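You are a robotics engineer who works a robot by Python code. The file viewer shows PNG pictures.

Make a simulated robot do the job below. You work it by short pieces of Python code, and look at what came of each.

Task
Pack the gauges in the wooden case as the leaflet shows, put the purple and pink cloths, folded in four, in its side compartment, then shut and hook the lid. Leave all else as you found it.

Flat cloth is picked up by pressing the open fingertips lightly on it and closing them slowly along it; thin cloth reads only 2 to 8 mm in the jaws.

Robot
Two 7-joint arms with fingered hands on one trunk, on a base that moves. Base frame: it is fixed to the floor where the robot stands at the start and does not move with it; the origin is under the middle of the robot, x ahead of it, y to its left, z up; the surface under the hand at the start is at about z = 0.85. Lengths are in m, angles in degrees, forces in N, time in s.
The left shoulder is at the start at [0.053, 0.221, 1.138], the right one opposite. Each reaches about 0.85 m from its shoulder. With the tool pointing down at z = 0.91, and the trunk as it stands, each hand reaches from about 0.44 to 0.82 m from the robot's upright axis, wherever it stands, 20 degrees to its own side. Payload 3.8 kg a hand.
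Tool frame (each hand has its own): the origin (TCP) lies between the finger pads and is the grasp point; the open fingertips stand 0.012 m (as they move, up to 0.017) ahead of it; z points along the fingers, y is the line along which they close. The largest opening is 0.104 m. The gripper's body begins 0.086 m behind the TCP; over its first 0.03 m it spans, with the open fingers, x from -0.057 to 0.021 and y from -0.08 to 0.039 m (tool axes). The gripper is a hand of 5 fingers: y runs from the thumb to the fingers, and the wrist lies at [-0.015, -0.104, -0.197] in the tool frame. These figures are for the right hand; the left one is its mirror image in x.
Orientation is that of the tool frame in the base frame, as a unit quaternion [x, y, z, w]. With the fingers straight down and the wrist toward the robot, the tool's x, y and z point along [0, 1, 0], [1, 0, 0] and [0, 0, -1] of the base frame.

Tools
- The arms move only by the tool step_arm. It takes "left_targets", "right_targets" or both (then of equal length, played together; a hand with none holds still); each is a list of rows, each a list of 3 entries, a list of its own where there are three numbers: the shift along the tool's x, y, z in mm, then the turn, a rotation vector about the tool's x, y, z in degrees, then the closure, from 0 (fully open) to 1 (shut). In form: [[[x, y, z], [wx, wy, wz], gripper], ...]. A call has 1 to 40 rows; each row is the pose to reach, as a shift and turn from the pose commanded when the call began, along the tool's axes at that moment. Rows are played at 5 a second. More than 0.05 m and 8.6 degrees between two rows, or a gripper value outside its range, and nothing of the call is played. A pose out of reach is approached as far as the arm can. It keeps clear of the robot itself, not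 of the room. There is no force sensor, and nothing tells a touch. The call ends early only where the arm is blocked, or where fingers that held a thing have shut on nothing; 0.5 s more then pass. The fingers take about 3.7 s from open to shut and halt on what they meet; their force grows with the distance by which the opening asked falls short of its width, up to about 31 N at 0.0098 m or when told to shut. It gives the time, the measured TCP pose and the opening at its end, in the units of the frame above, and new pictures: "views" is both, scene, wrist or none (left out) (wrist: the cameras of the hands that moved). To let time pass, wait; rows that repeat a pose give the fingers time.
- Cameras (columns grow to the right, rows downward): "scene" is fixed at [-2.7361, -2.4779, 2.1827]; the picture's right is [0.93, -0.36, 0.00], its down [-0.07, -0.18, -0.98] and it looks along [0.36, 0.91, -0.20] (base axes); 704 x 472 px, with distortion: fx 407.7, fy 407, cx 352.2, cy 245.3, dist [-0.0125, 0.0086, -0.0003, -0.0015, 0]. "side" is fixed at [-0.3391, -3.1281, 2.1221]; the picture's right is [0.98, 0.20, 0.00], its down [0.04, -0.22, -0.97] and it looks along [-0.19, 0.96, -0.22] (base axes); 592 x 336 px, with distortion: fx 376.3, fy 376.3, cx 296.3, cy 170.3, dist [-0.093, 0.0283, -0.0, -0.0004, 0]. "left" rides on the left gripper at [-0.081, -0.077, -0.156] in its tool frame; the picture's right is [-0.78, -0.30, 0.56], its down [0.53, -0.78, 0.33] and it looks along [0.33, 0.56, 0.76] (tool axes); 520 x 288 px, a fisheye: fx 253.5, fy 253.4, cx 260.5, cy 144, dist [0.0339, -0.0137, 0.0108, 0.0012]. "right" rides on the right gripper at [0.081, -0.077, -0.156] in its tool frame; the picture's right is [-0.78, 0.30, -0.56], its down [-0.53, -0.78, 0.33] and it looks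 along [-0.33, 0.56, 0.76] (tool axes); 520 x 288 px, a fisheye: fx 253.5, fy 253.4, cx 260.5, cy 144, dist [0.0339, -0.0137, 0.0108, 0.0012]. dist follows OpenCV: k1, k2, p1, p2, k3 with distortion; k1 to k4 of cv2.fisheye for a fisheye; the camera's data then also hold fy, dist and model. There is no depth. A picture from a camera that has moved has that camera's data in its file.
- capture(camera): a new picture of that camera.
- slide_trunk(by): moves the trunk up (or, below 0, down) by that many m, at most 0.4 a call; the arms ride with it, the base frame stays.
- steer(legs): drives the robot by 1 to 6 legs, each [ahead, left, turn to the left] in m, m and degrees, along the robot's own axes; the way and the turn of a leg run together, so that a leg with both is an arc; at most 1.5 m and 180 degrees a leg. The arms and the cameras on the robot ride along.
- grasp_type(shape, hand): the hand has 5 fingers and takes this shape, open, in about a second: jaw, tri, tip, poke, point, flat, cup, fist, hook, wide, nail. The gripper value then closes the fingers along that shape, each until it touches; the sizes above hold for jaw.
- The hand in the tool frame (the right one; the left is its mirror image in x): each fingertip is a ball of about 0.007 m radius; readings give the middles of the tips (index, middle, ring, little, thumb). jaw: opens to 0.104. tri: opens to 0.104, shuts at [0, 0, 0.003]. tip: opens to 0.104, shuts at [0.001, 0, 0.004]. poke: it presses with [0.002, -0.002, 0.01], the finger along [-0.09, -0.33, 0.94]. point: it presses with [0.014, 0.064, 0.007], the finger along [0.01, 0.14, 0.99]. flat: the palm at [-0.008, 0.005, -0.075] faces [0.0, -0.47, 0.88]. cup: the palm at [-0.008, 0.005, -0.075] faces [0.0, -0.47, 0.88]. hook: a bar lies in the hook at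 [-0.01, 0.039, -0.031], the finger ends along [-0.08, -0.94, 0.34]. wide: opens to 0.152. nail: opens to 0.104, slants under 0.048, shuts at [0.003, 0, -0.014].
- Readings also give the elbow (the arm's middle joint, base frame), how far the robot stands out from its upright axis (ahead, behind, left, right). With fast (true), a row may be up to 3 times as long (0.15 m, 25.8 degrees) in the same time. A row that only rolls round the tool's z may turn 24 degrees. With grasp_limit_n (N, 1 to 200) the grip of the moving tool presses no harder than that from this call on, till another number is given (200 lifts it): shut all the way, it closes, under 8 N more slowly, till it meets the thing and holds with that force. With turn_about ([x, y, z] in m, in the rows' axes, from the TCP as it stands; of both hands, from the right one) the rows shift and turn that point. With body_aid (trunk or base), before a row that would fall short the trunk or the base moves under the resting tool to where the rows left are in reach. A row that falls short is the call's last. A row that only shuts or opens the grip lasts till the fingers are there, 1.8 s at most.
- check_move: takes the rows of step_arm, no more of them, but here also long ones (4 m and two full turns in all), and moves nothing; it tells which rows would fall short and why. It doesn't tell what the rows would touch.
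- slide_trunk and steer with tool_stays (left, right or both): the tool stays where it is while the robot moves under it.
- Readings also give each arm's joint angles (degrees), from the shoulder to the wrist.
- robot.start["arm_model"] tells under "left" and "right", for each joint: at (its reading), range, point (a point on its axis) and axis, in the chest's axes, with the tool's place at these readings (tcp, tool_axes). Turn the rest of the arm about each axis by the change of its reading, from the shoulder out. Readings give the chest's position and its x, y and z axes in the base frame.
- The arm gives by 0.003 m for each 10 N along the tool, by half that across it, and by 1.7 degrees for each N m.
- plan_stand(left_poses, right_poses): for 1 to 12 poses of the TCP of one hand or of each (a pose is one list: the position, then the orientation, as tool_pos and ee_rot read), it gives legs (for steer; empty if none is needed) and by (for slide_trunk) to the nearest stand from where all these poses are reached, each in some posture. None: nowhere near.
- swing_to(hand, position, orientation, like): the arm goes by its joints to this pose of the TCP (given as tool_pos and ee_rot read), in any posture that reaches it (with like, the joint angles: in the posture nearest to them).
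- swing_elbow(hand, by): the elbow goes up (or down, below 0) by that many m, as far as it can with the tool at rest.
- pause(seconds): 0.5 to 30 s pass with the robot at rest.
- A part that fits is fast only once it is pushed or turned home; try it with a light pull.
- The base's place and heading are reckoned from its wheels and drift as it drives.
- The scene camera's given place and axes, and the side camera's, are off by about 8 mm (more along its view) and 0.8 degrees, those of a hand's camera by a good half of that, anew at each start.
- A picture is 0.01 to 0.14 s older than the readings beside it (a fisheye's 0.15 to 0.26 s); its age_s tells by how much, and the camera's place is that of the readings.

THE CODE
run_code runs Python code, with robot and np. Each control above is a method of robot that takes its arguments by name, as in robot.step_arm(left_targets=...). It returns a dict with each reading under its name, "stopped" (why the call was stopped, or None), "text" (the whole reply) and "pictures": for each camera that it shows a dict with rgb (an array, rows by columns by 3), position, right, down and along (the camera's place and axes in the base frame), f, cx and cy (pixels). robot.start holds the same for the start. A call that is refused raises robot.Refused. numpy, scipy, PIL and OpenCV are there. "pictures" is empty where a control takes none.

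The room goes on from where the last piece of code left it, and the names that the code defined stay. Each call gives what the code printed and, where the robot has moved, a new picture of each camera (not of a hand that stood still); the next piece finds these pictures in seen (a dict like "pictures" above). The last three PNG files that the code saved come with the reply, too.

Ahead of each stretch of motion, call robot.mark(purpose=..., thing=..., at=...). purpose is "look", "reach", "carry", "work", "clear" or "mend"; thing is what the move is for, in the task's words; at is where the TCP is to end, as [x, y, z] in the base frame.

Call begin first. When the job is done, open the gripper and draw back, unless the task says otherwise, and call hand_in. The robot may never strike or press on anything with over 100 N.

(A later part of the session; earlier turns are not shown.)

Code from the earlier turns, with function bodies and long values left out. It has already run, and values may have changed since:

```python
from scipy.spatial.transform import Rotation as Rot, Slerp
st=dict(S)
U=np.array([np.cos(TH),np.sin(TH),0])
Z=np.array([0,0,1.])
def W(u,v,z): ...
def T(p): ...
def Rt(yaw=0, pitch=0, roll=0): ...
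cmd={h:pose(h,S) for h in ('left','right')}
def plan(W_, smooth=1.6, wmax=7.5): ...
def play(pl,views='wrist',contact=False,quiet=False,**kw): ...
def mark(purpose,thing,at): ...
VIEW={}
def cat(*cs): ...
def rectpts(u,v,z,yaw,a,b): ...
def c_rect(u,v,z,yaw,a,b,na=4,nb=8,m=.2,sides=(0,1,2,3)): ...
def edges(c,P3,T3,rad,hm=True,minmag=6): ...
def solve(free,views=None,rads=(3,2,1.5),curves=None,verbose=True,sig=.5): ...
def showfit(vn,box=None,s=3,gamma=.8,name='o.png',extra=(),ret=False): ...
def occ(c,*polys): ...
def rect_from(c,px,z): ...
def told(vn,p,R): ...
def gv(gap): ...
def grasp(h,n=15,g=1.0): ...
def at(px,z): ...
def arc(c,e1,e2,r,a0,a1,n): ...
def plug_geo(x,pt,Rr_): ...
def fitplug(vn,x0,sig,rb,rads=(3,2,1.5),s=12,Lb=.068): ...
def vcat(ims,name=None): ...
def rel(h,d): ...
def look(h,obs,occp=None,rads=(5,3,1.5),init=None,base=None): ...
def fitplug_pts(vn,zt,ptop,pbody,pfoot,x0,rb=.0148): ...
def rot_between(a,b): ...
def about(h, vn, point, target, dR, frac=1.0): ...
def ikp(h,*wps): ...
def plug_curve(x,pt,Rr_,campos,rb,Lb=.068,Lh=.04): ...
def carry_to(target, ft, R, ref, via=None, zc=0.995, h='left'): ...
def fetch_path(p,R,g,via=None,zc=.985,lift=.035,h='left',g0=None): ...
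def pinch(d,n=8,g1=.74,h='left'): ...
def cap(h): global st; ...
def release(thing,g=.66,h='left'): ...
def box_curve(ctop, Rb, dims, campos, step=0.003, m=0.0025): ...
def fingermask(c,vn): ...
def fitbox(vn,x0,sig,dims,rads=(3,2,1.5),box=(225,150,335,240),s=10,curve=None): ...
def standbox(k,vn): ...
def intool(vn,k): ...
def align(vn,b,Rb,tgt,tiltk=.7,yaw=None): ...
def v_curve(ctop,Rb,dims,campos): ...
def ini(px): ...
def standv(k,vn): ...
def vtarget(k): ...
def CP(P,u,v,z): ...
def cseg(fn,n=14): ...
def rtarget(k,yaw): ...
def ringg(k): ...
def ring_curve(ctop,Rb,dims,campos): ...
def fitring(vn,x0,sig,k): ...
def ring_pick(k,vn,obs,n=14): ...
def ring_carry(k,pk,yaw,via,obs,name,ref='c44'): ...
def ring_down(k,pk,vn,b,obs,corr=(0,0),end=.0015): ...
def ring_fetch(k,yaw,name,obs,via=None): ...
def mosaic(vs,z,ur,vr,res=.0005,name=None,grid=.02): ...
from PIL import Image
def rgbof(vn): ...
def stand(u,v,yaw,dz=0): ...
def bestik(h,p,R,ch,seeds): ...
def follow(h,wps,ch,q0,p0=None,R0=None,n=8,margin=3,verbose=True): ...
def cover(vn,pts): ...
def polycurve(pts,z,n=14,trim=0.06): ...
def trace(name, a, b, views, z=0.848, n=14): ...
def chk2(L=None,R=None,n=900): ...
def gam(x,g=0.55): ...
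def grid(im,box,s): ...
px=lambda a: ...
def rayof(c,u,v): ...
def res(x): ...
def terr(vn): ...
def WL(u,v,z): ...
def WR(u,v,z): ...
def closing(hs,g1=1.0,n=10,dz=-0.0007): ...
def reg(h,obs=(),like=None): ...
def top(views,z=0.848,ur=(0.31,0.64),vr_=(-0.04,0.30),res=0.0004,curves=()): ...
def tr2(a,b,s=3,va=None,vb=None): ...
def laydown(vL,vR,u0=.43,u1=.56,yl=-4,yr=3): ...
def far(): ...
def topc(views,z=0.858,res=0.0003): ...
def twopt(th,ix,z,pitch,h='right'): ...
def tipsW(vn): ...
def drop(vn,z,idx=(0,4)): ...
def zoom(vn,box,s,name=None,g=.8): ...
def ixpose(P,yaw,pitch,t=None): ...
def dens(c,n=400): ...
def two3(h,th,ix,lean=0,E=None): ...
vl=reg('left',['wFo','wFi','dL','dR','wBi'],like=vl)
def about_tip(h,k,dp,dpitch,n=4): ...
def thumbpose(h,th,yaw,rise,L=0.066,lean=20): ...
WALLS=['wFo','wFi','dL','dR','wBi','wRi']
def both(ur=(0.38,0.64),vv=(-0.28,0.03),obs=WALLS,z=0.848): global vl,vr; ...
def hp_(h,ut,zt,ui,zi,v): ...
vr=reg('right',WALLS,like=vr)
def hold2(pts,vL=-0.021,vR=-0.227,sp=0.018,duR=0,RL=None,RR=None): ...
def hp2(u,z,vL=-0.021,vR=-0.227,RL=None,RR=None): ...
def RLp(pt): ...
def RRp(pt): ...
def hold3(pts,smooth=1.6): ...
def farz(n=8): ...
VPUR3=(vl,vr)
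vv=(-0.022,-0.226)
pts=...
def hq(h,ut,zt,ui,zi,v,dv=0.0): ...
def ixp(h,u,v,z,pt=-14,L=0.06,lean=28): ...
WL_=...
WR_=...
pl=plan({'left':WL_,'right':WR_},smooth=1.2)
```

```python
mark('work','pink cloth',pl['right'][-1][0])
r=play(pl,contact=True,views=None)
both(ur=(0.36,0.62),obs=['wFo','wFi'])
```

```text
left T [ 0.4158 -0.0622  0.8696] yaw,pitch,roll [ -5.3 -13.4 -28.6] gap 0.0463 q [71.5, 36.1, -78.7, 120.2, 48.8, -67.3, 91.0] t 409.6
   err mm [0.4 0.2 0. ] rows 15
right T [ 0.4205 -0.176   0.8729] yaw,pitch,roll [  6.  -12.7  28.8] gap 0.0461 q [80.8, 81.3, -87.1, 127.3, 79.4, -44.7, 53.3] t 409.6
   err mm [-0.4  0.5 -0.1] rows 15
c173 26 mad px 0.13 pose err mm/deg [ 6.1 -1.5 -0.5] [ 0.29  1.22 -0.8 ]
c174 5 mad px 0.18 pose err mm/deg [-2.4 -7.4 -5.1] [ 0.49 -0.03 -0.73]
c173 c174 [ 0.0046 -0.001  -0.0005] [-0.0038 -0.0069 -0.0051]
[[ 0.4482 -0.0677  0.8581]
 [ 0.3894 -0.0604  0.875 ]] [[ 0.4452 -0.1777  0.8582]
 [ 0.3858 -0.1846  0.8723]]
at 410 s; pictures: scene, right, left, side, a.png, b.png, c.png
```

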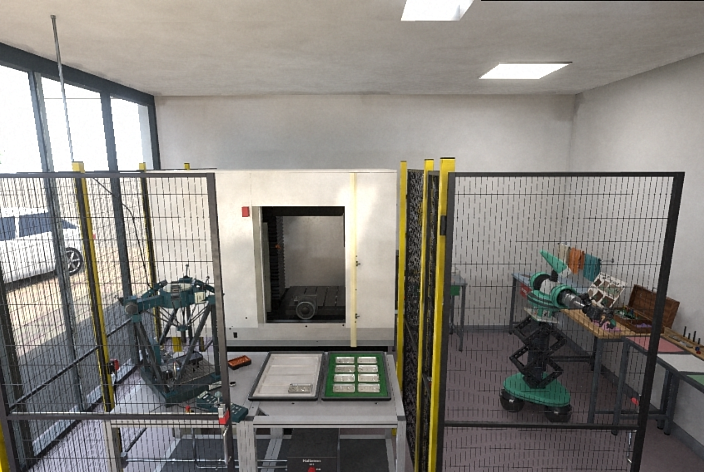

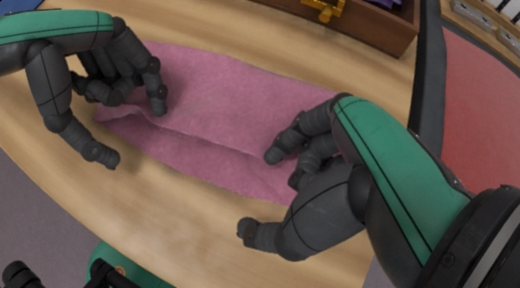

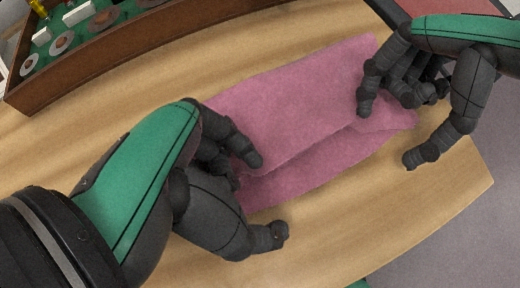

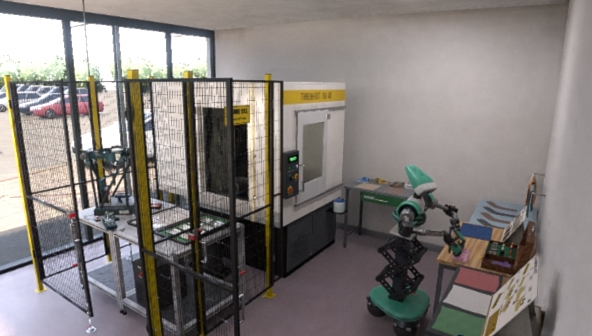

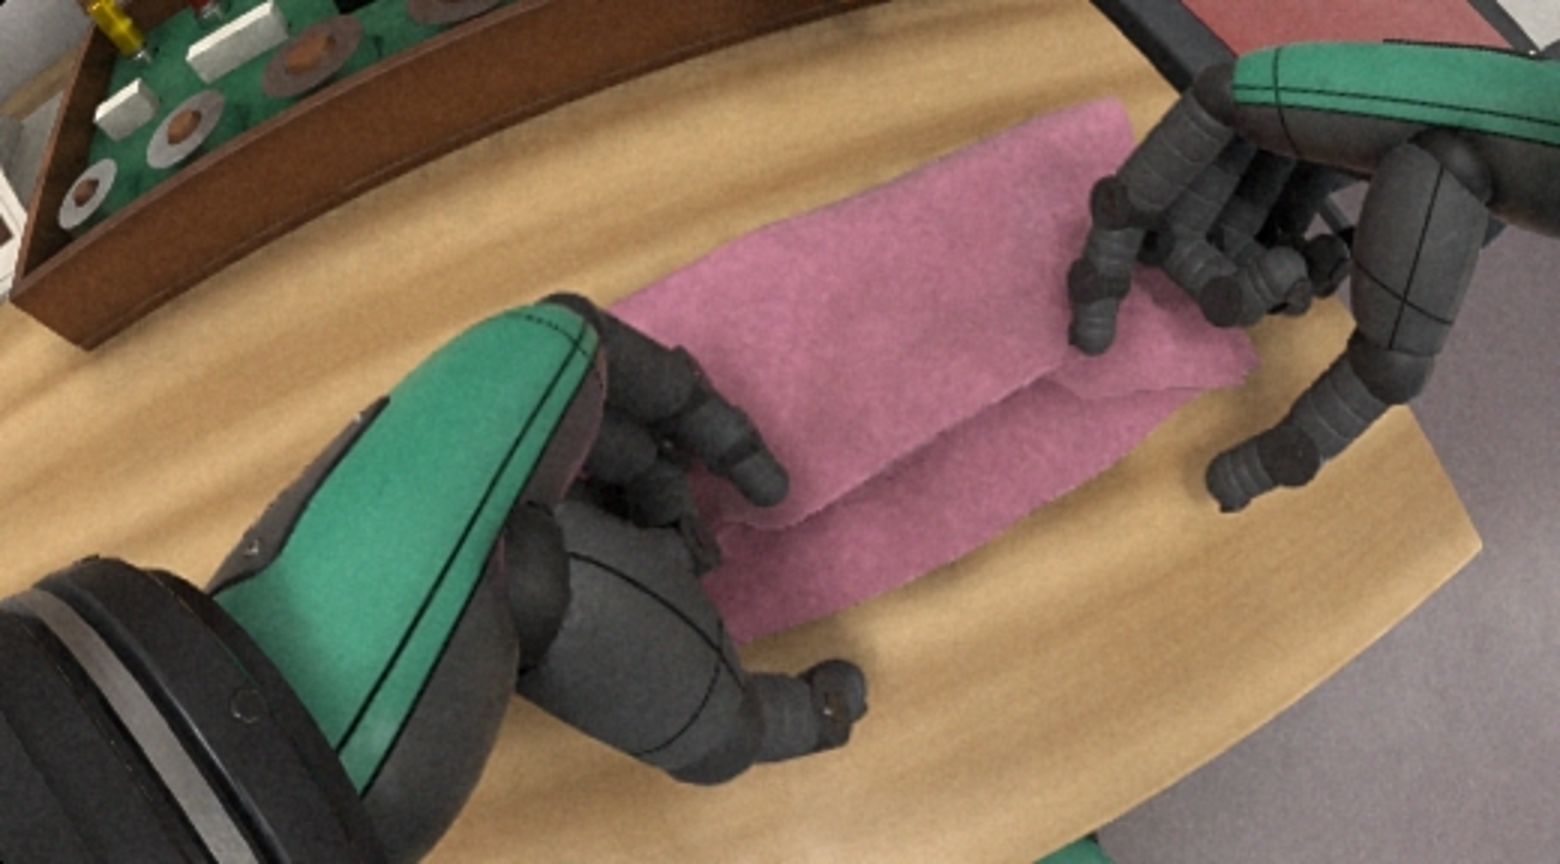

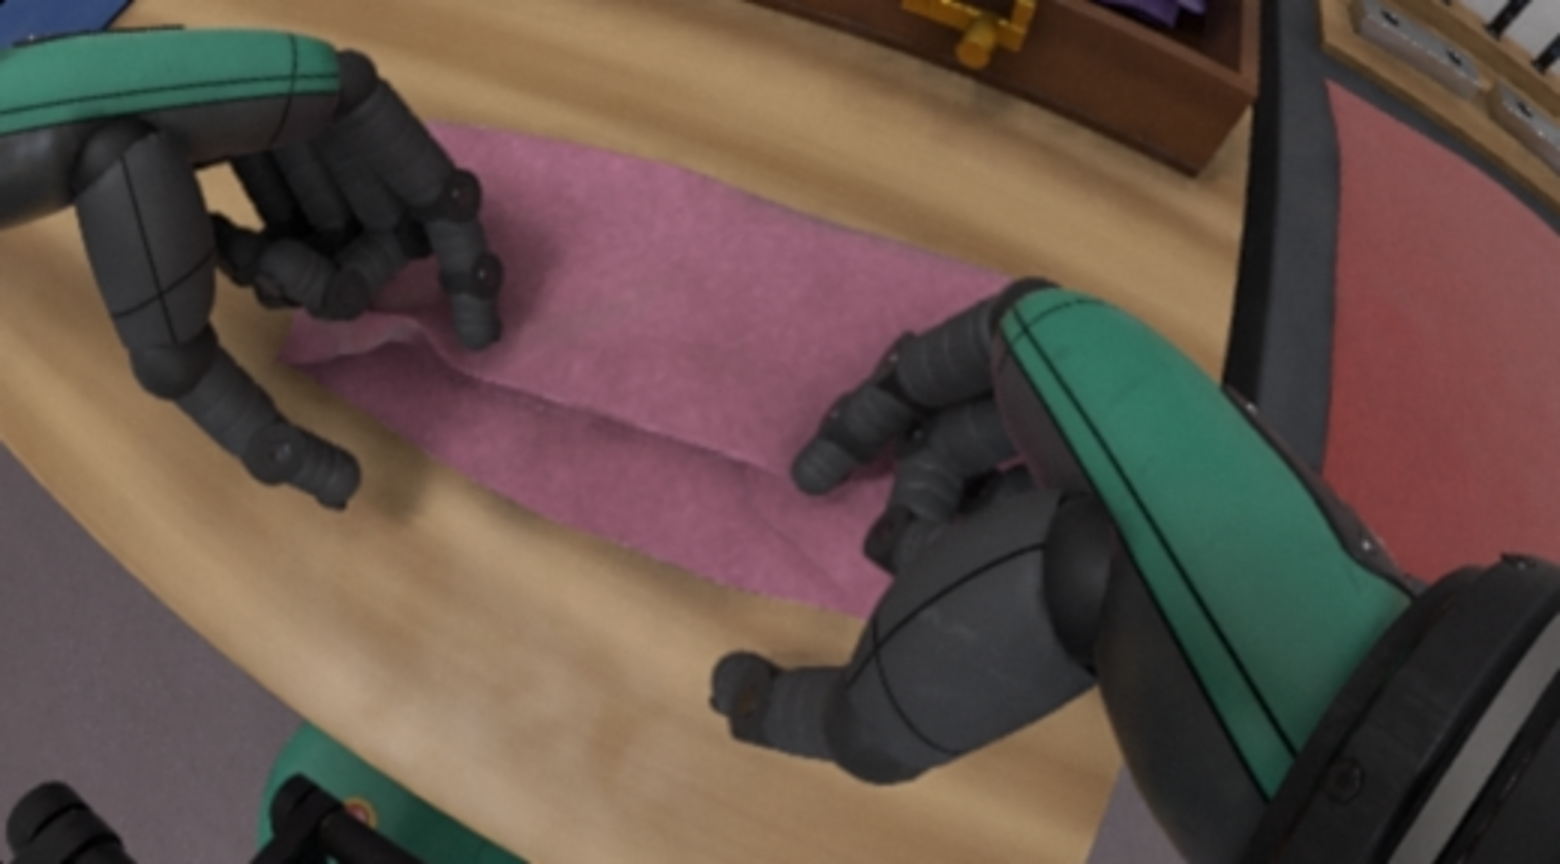

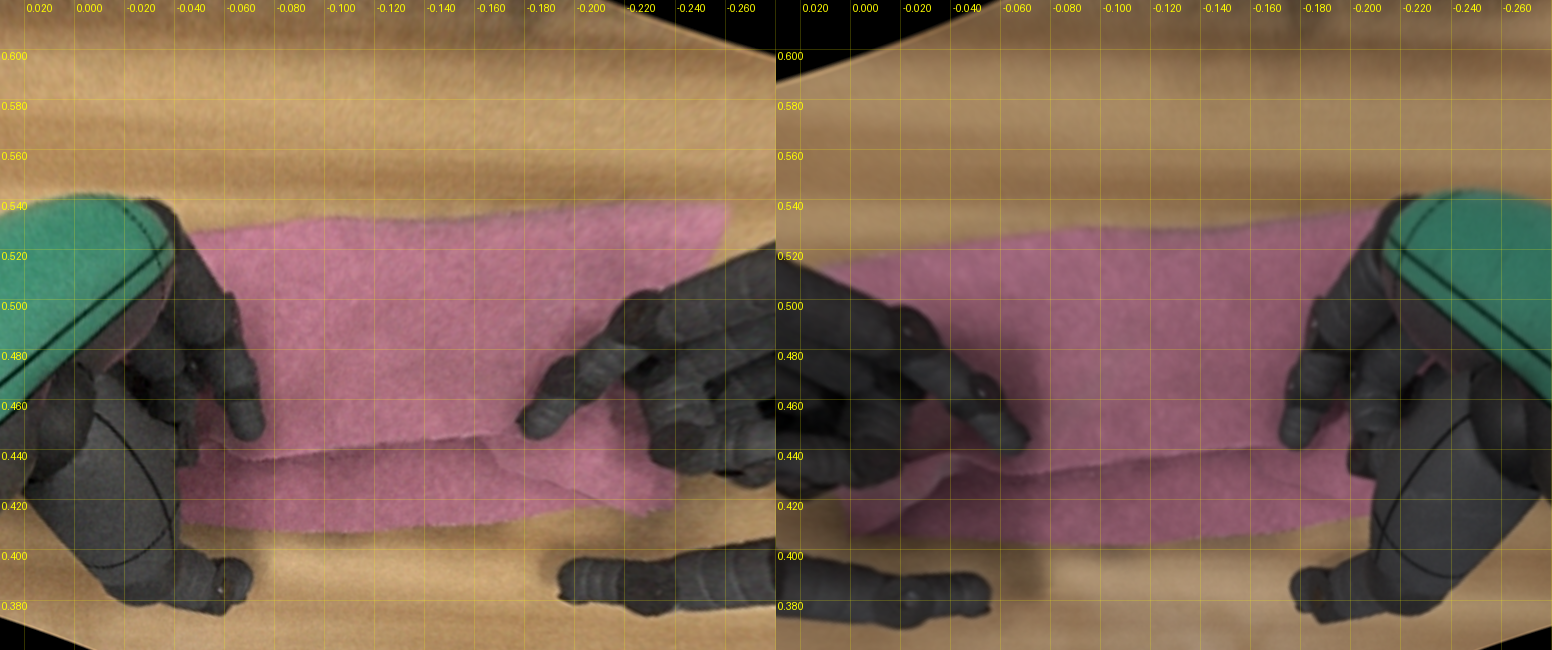

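```python
WL_=[ixp('left',0.446,-0.064,0.878)+(0.012,),ixp('left',0.417,-0.013,0.875,lean=20)+(0.018,),ixp('left',0.416,-0.012,0.8530,lean=20)+(0.007,),ixp('left',0.415,-0.000,0.8530,lean=20)+(0.004,)]
WR_=[ixp('right',0.445,-0.183,0.878)+(0.012,),ixp('right',0.420,-0.220,0.875,lean=20)+(0.018,),ixp('right',0.419,-0.221,0.8530,lean=20)+(0.007,),ixp('right',0.417,-0.233,0.8530,lean=20)+(0.004,)]
pl=plan({'left':WL_[:3],'right':WR_[:3]},smooth=1.2)
chk2(L=[x[:2] for x in WL_],R=[x[:2] for x in WR_],n=600)
mark('work','pink cloth',WR_[-1][0])
r=play(pl,contact=True,views=None)
r=play(plan({'left':WL_[3:],'right':WR_[3:]},smooth=1.2),contact=True,views=None)
both(ur=(0.36,0.62),obs=[])
```

```text
every row is in reach
--
left T [ 0.3869 -0.0071  0.8668] yaw,pitch,roll [ -5.6 -13.  -20.7] gap 0.0461 q [73.1, 44.2, -80.1, 129.1, 49.8, -73.0, 88.2] t 412.2
   err mm [ 0.4 -0.2  2.5] rows 10
right T [ 0.3947 -0.2172  0.8696] yaw,pitch,roll [  6.3 -12.5  20.6] gap 0.0461 q [80.2, 88.2, -86.0, 132.0, 76.5, -49.3, 48.8] t 412.2
   err mm [-0.2  0.9  1.9] rows 10
left T [0.3856 0.0045 0.8671] yaw,pitch,roll [ -5.7 -12.9 -20.7] gap 0.0461 q [72.7, 46.9, -79.6, 130.5, 50.3, -72.0, 87.1] t 413.5
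   err mm [ 0.2 -0.6  2.8] rows 5
right T [ 0.3924 -0.2277  0.8694] yaw,pitch,roll [  6.5 -12.3  20.8] gap 0.0448 q [79.9, 90.2, -85.9, 131.8, 78.5, -48.3, 45.8] t 413.5
   err mm [-0.6  2.3  1.7] rows 5
c175 c176 [ 0.0046 -0.001  -0.0005] [-0.0037 -0.0069 -0.0051]
[[ 0.4186 -0.0013  0.8549]
 [ 0.3591  0.0068  0.8721]] [[ 0.4162 -0.23    0.8547]
 [ 0.3577 -0.2369  0.8685]]
at 414 s; pictures: scene, right, left, side, a.png, b.png, c.png
```

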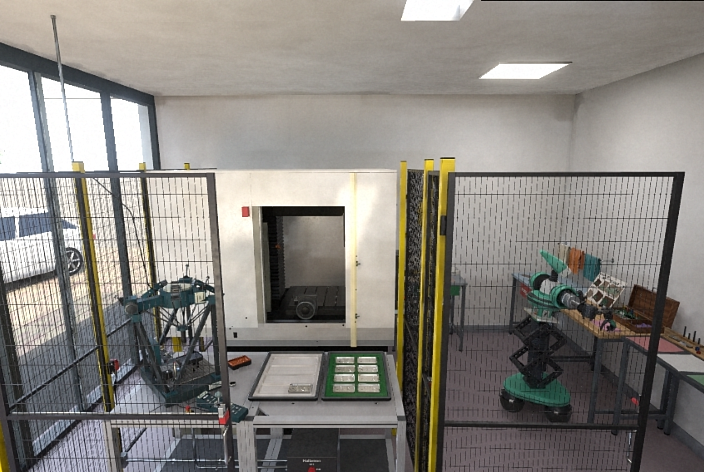

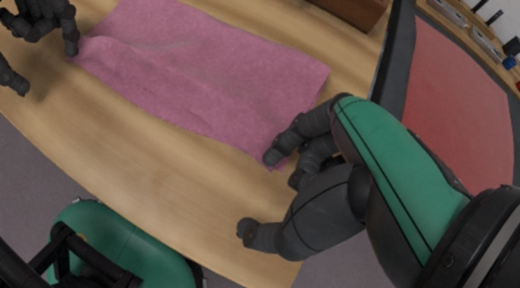

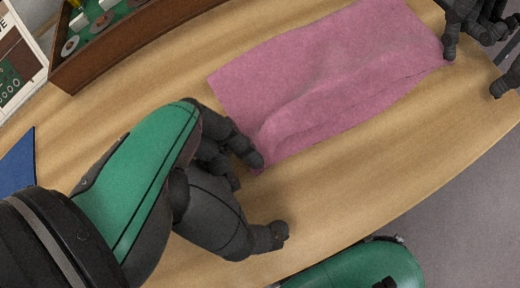

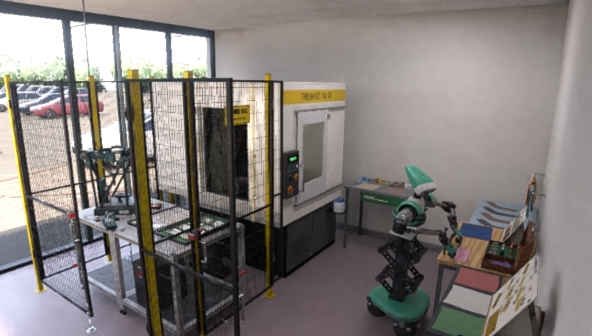

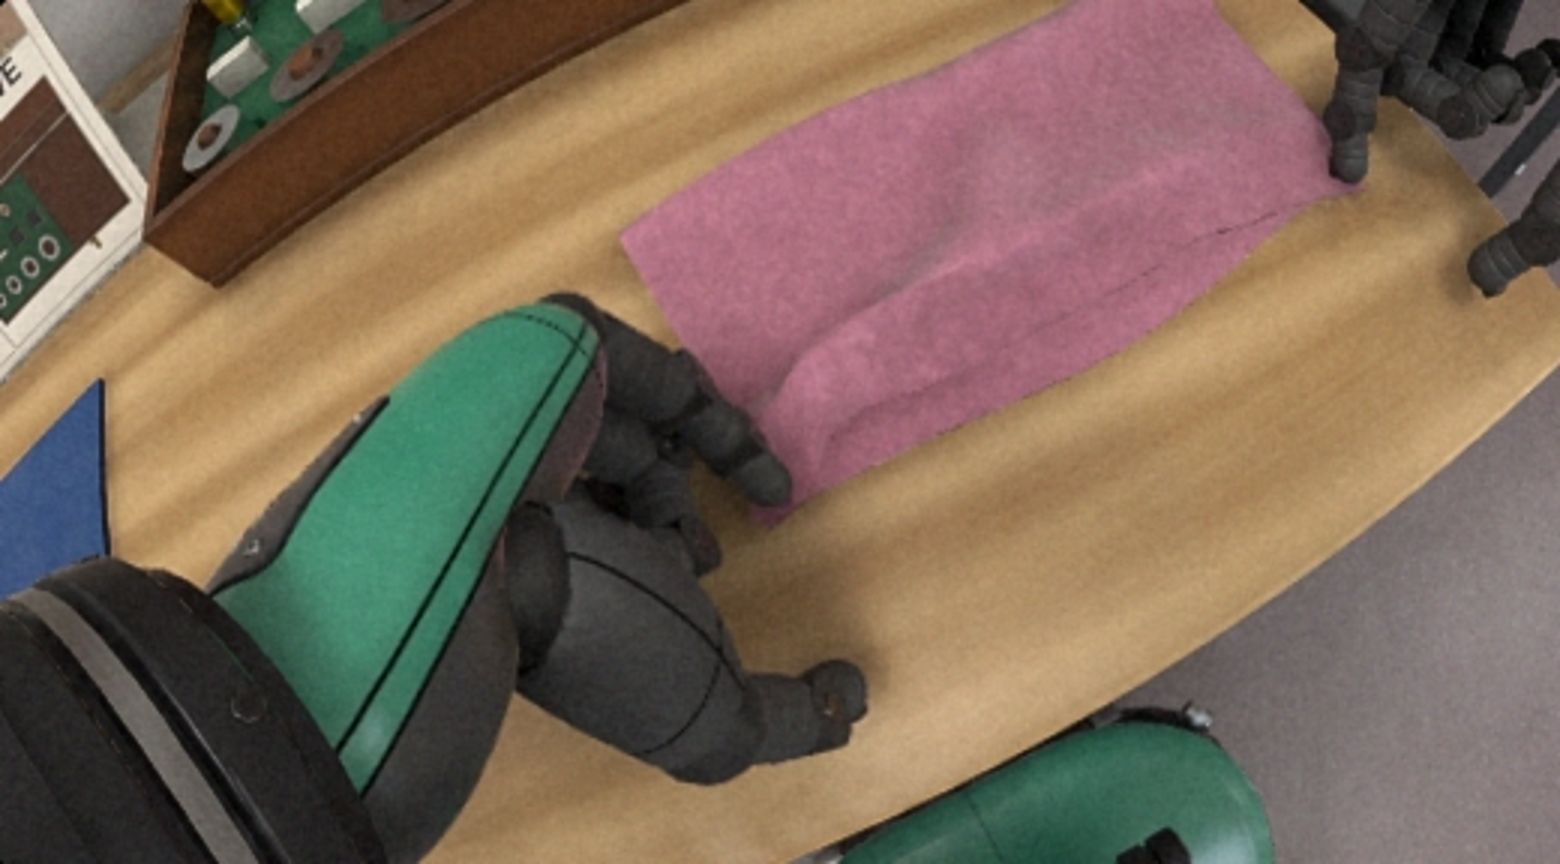

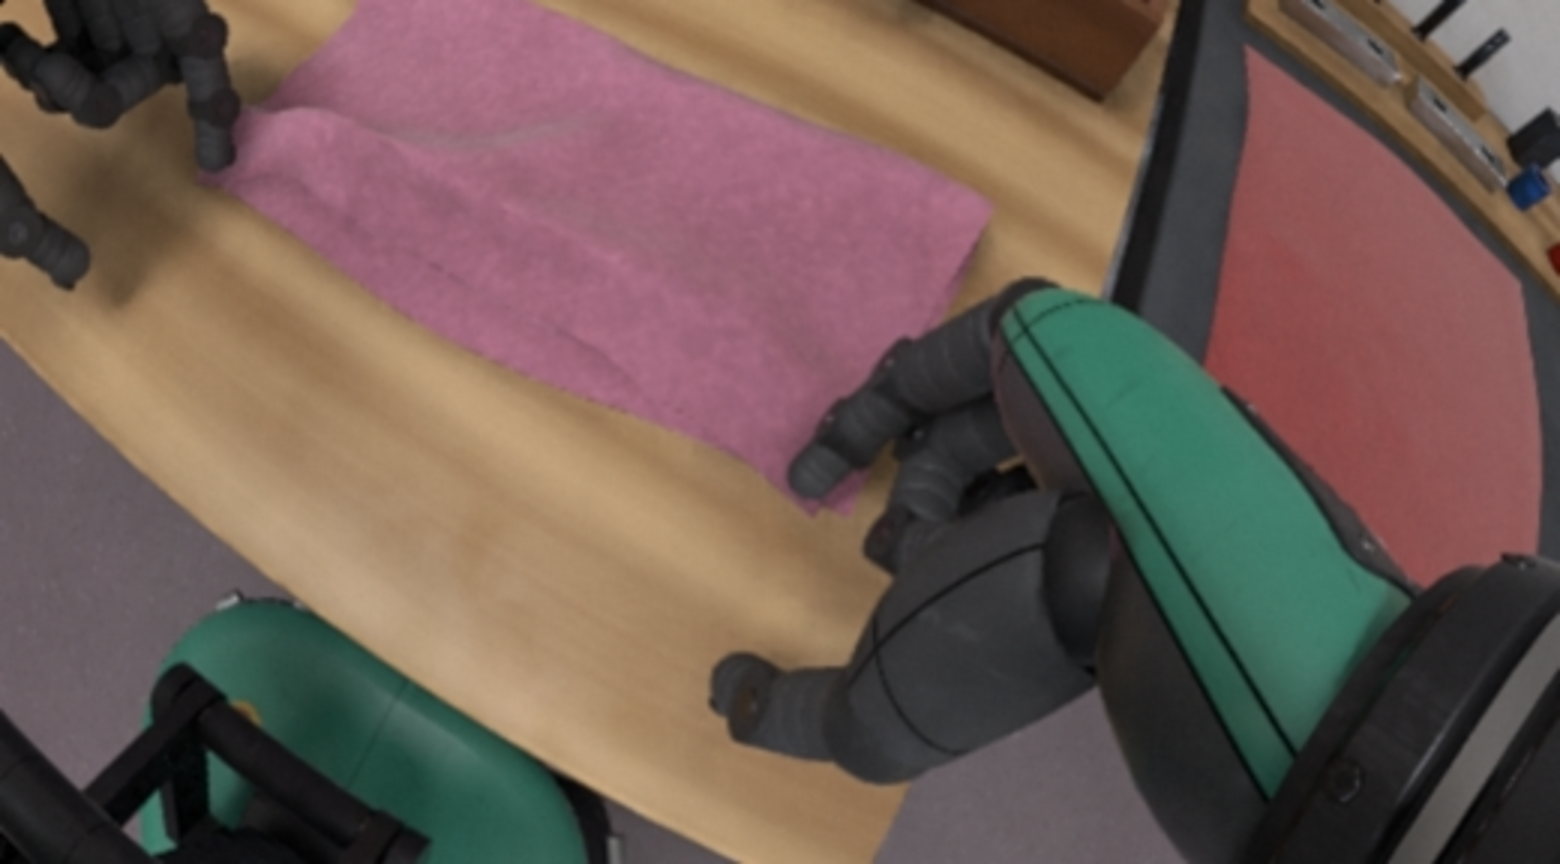

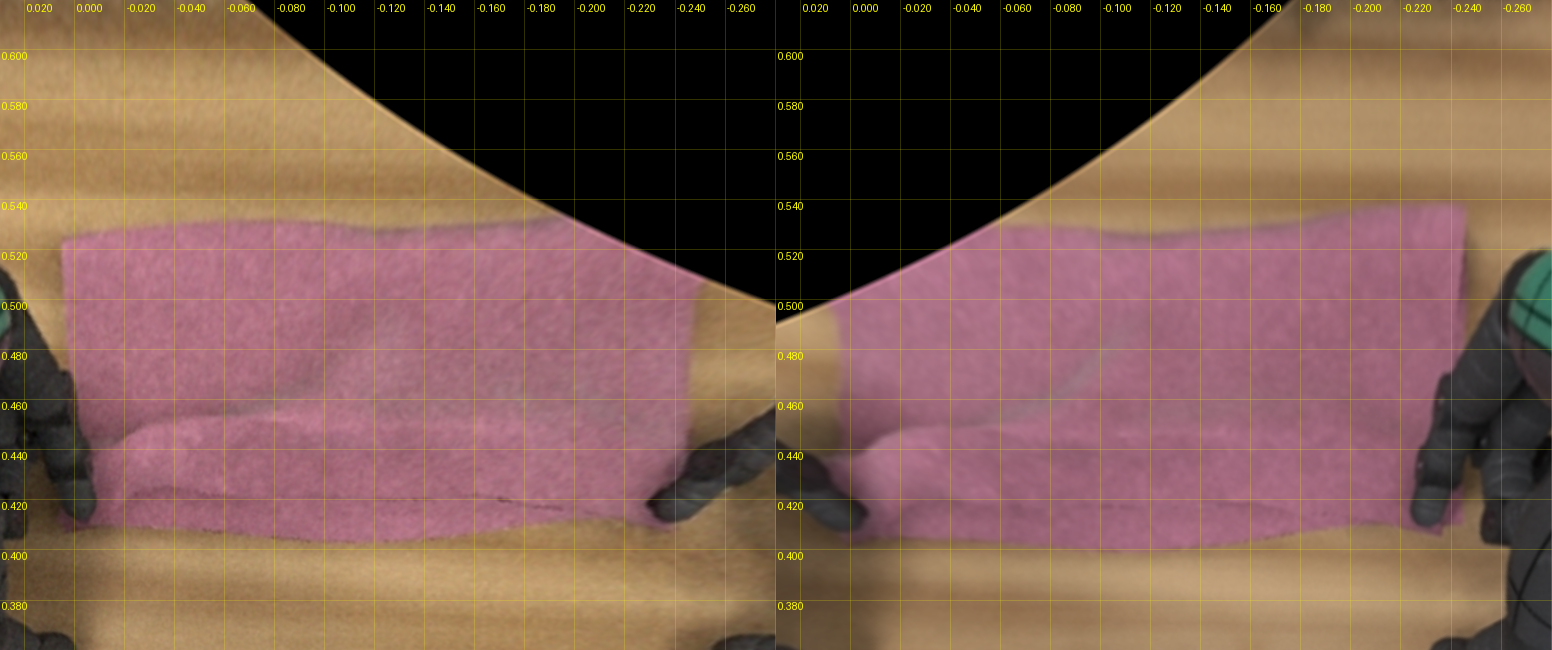

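```python
a,b=VPUR3
zoom(a,(280,20,405,115),11,'a.png',g=0.7);zoom(b,(198,50,322,142),11,'b.png',g=0.7)
top([a,b],0.865,(0.66,0.86),(-0.28,-0.08),res=0.00025).save('c.png')
```

```text
at 414 s; pictures: a.png, b.png, c.png
```

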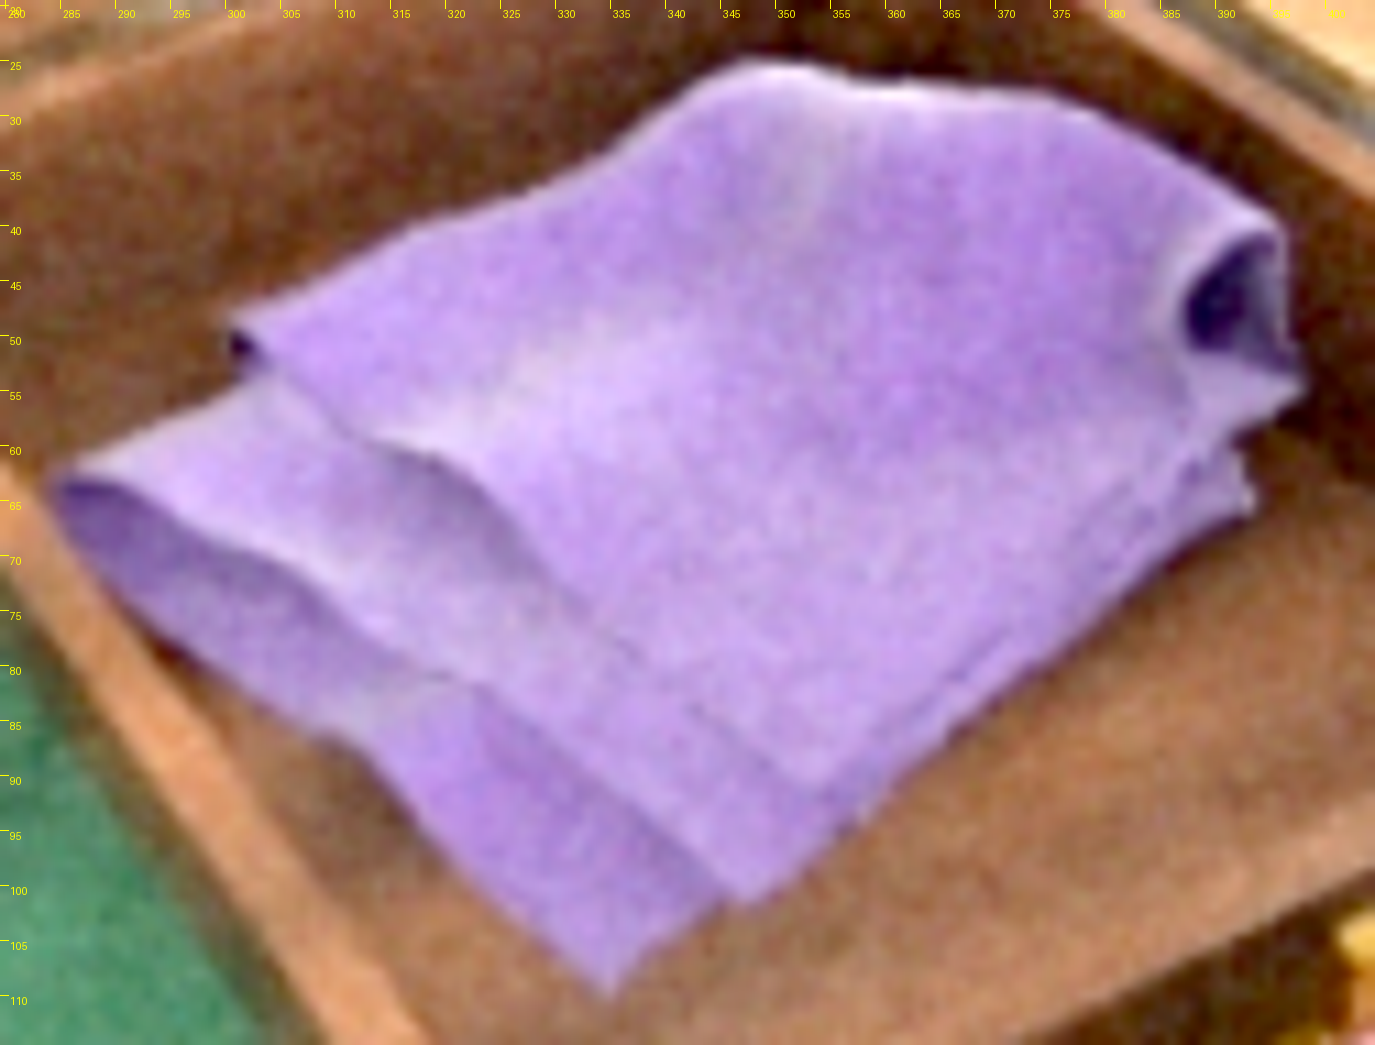

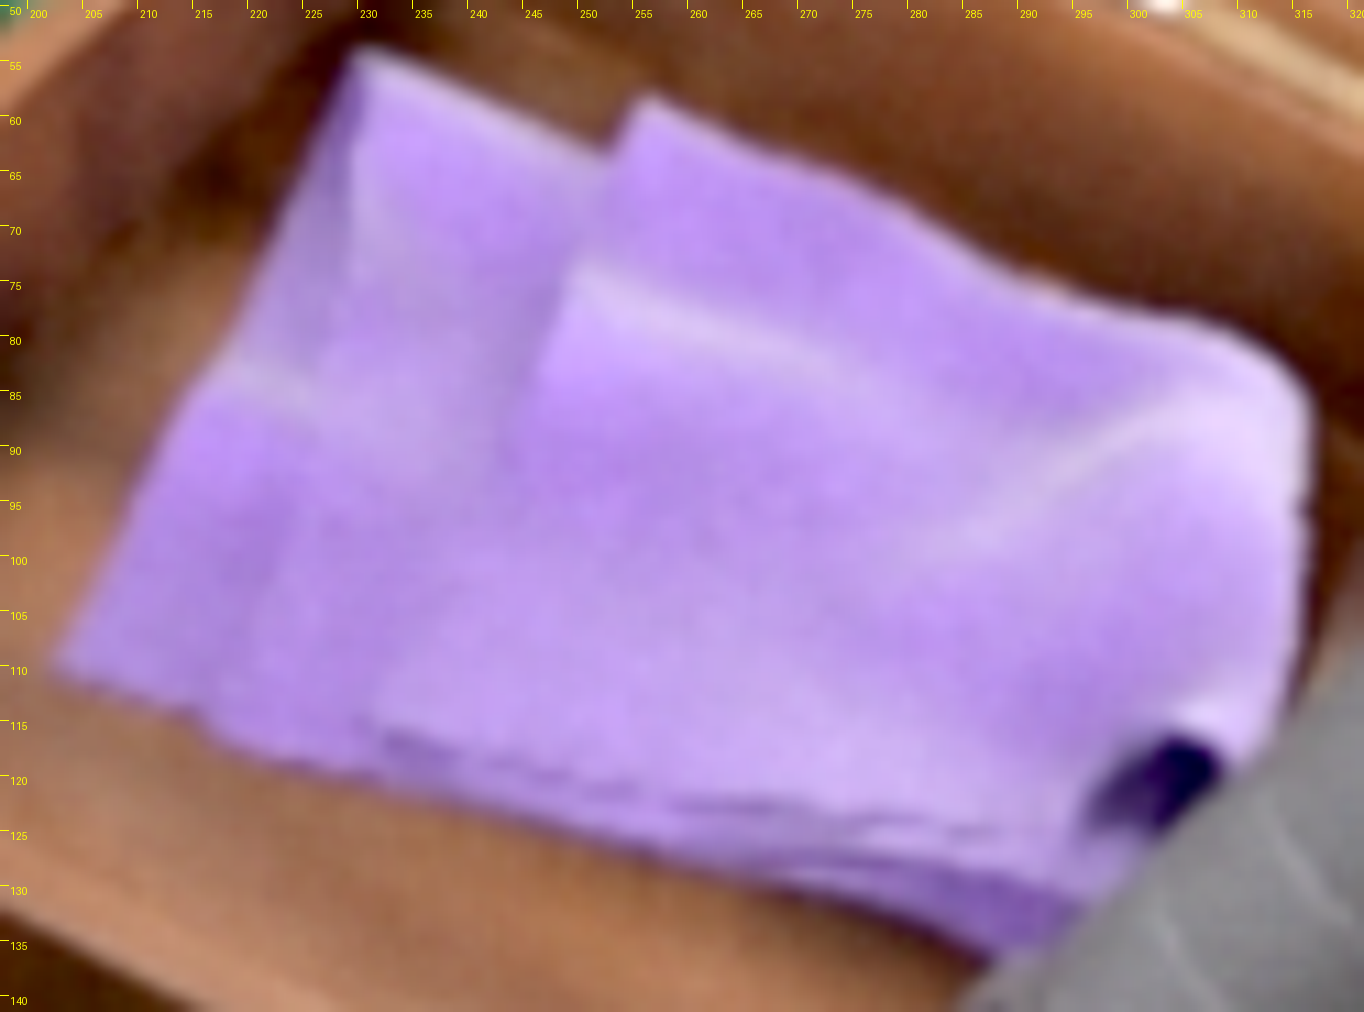

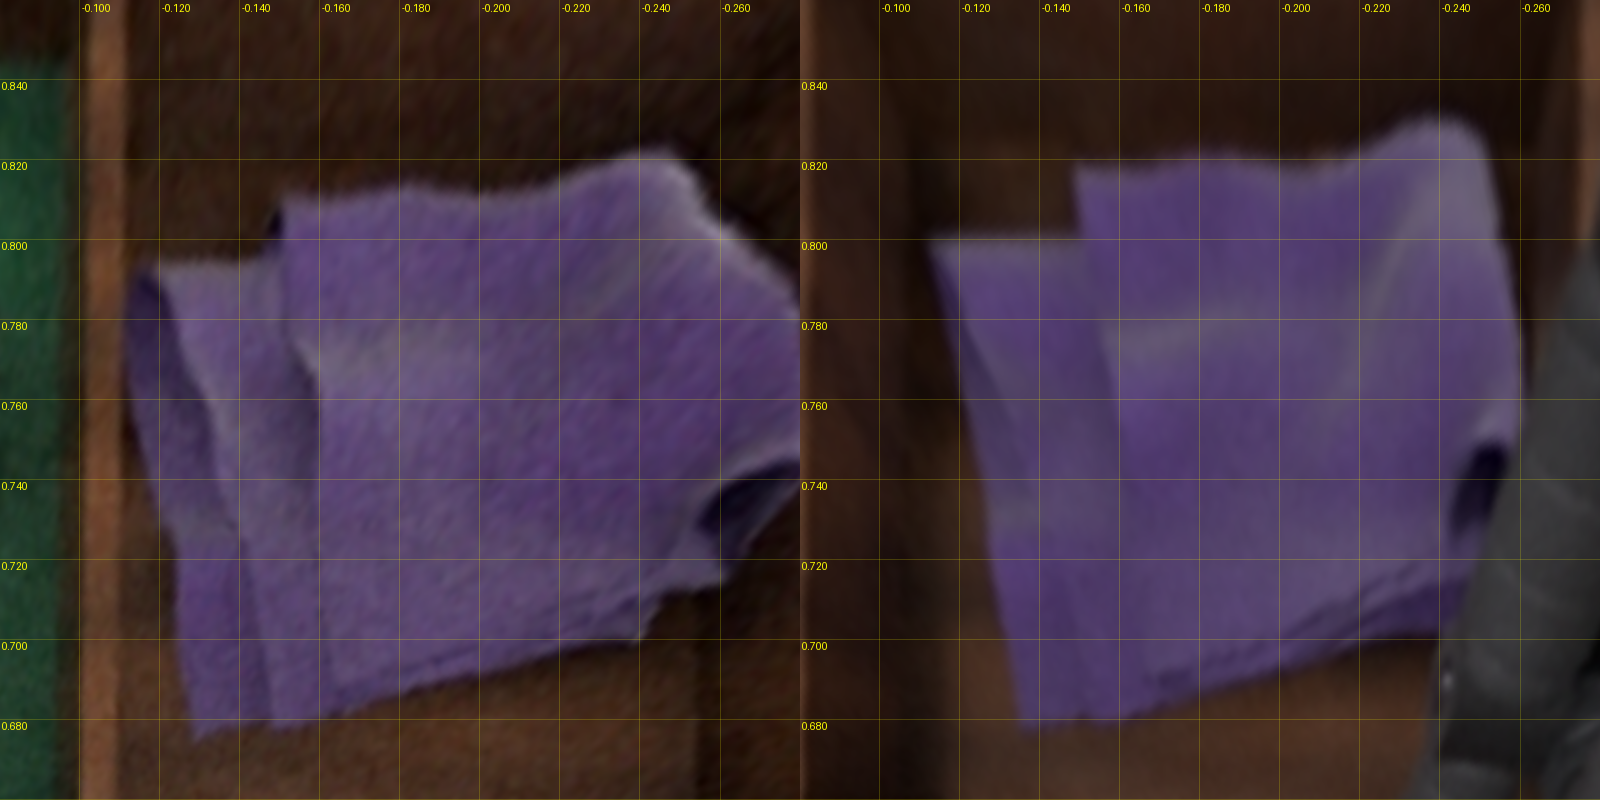

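```python
pL,RL_=cmd['left'];pR,RR_=cmd['right']
OBSL=(W(0.52,0.075,1.0),Rt(-25,8,-8))
P2=W(0.4745,-0.1145,0.895);R=Rt(92.5,-0.2)
pl=plan({'left':[(pL+Z*.035+U*.005,RL_,None,0.015),(OBSL[0],OBSL[1],None,0.035),(None,None,None,0.03)],'right':[(pR+Z*.04+U*.005,RR_,None,0.015),(P2+Z*.012,R,gv(.047),0.025),(P2-Z*0.008,R,None,0.01)]})
chk2(L=[x[:2] for x in pl['left']],R=[x[:2] for x in pl['right']],n=600)
mark('reach','pink cloth',P2)
r=play(pl,contact=True,views=None)
ER=np.array([-0.0038,-0.0063,-0.005])
vl=reg('left',WALLS,like='c148');vr=reg('right',['wFo','wFi'],like='c147')
Image.fromarray(VIEW[vl]['rgb']).resize((1560,864),Image.BICUBIC).save('a.png')
Image.fromarray(VIEW[vr]['rgb']).resize((1560,864),Image.BICUBIC).save('b.png')
top([vl,vr],0.849,(0.36,0.64),(-0.28,0.03),res=0.0004).save('c.png');print(vl,vr,terr(vl),terr(vr));print(tipsW(vr)[[0,4]])
```

```text
every row is in reach
--
left T [0.5207 0.0744 0.9995] yaw,pitch,roll [-24.8   7.7  -8. ] gap 0.0482 q [85.6, 53.5, -69.5, 117.8, 65.1, -62.8, 43.2] t 417.7
   err mm [ 0.7 -0.6 -0.5] rows 19
right T [ 0.4745 -0.1144  0.8867] yaw,pitch,roll [92.5  0.  -0.1] gap 0.0482 q [83.8, 53.1, -81.0, 100.7, 109.3, -63.9, -52.5] t 417.7
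   err mm [ 0.   0.1 -0.3] rows 19
c177 90 mad px 0.25 pose err mm/deg [ 4.8 -1.4 -1.5] [ 0.23  0.57 -0.48]
c178 10 mad px 0.43 pose err mm/deg [-2.3 -6.9 -6.7] [ 0.93  0.15 -1.01]
c177 c178 [ 0.0032 -0.0008 -0.0015] [-0.0038 -0.0063 -0.0067]
[[ 0.4693 -0.0896  0.8776]
 [ 0.4717 -0.1519  0.8769]]
at 418 s; pictures: scene, right, left, side, a.png, b.png, c.png
```

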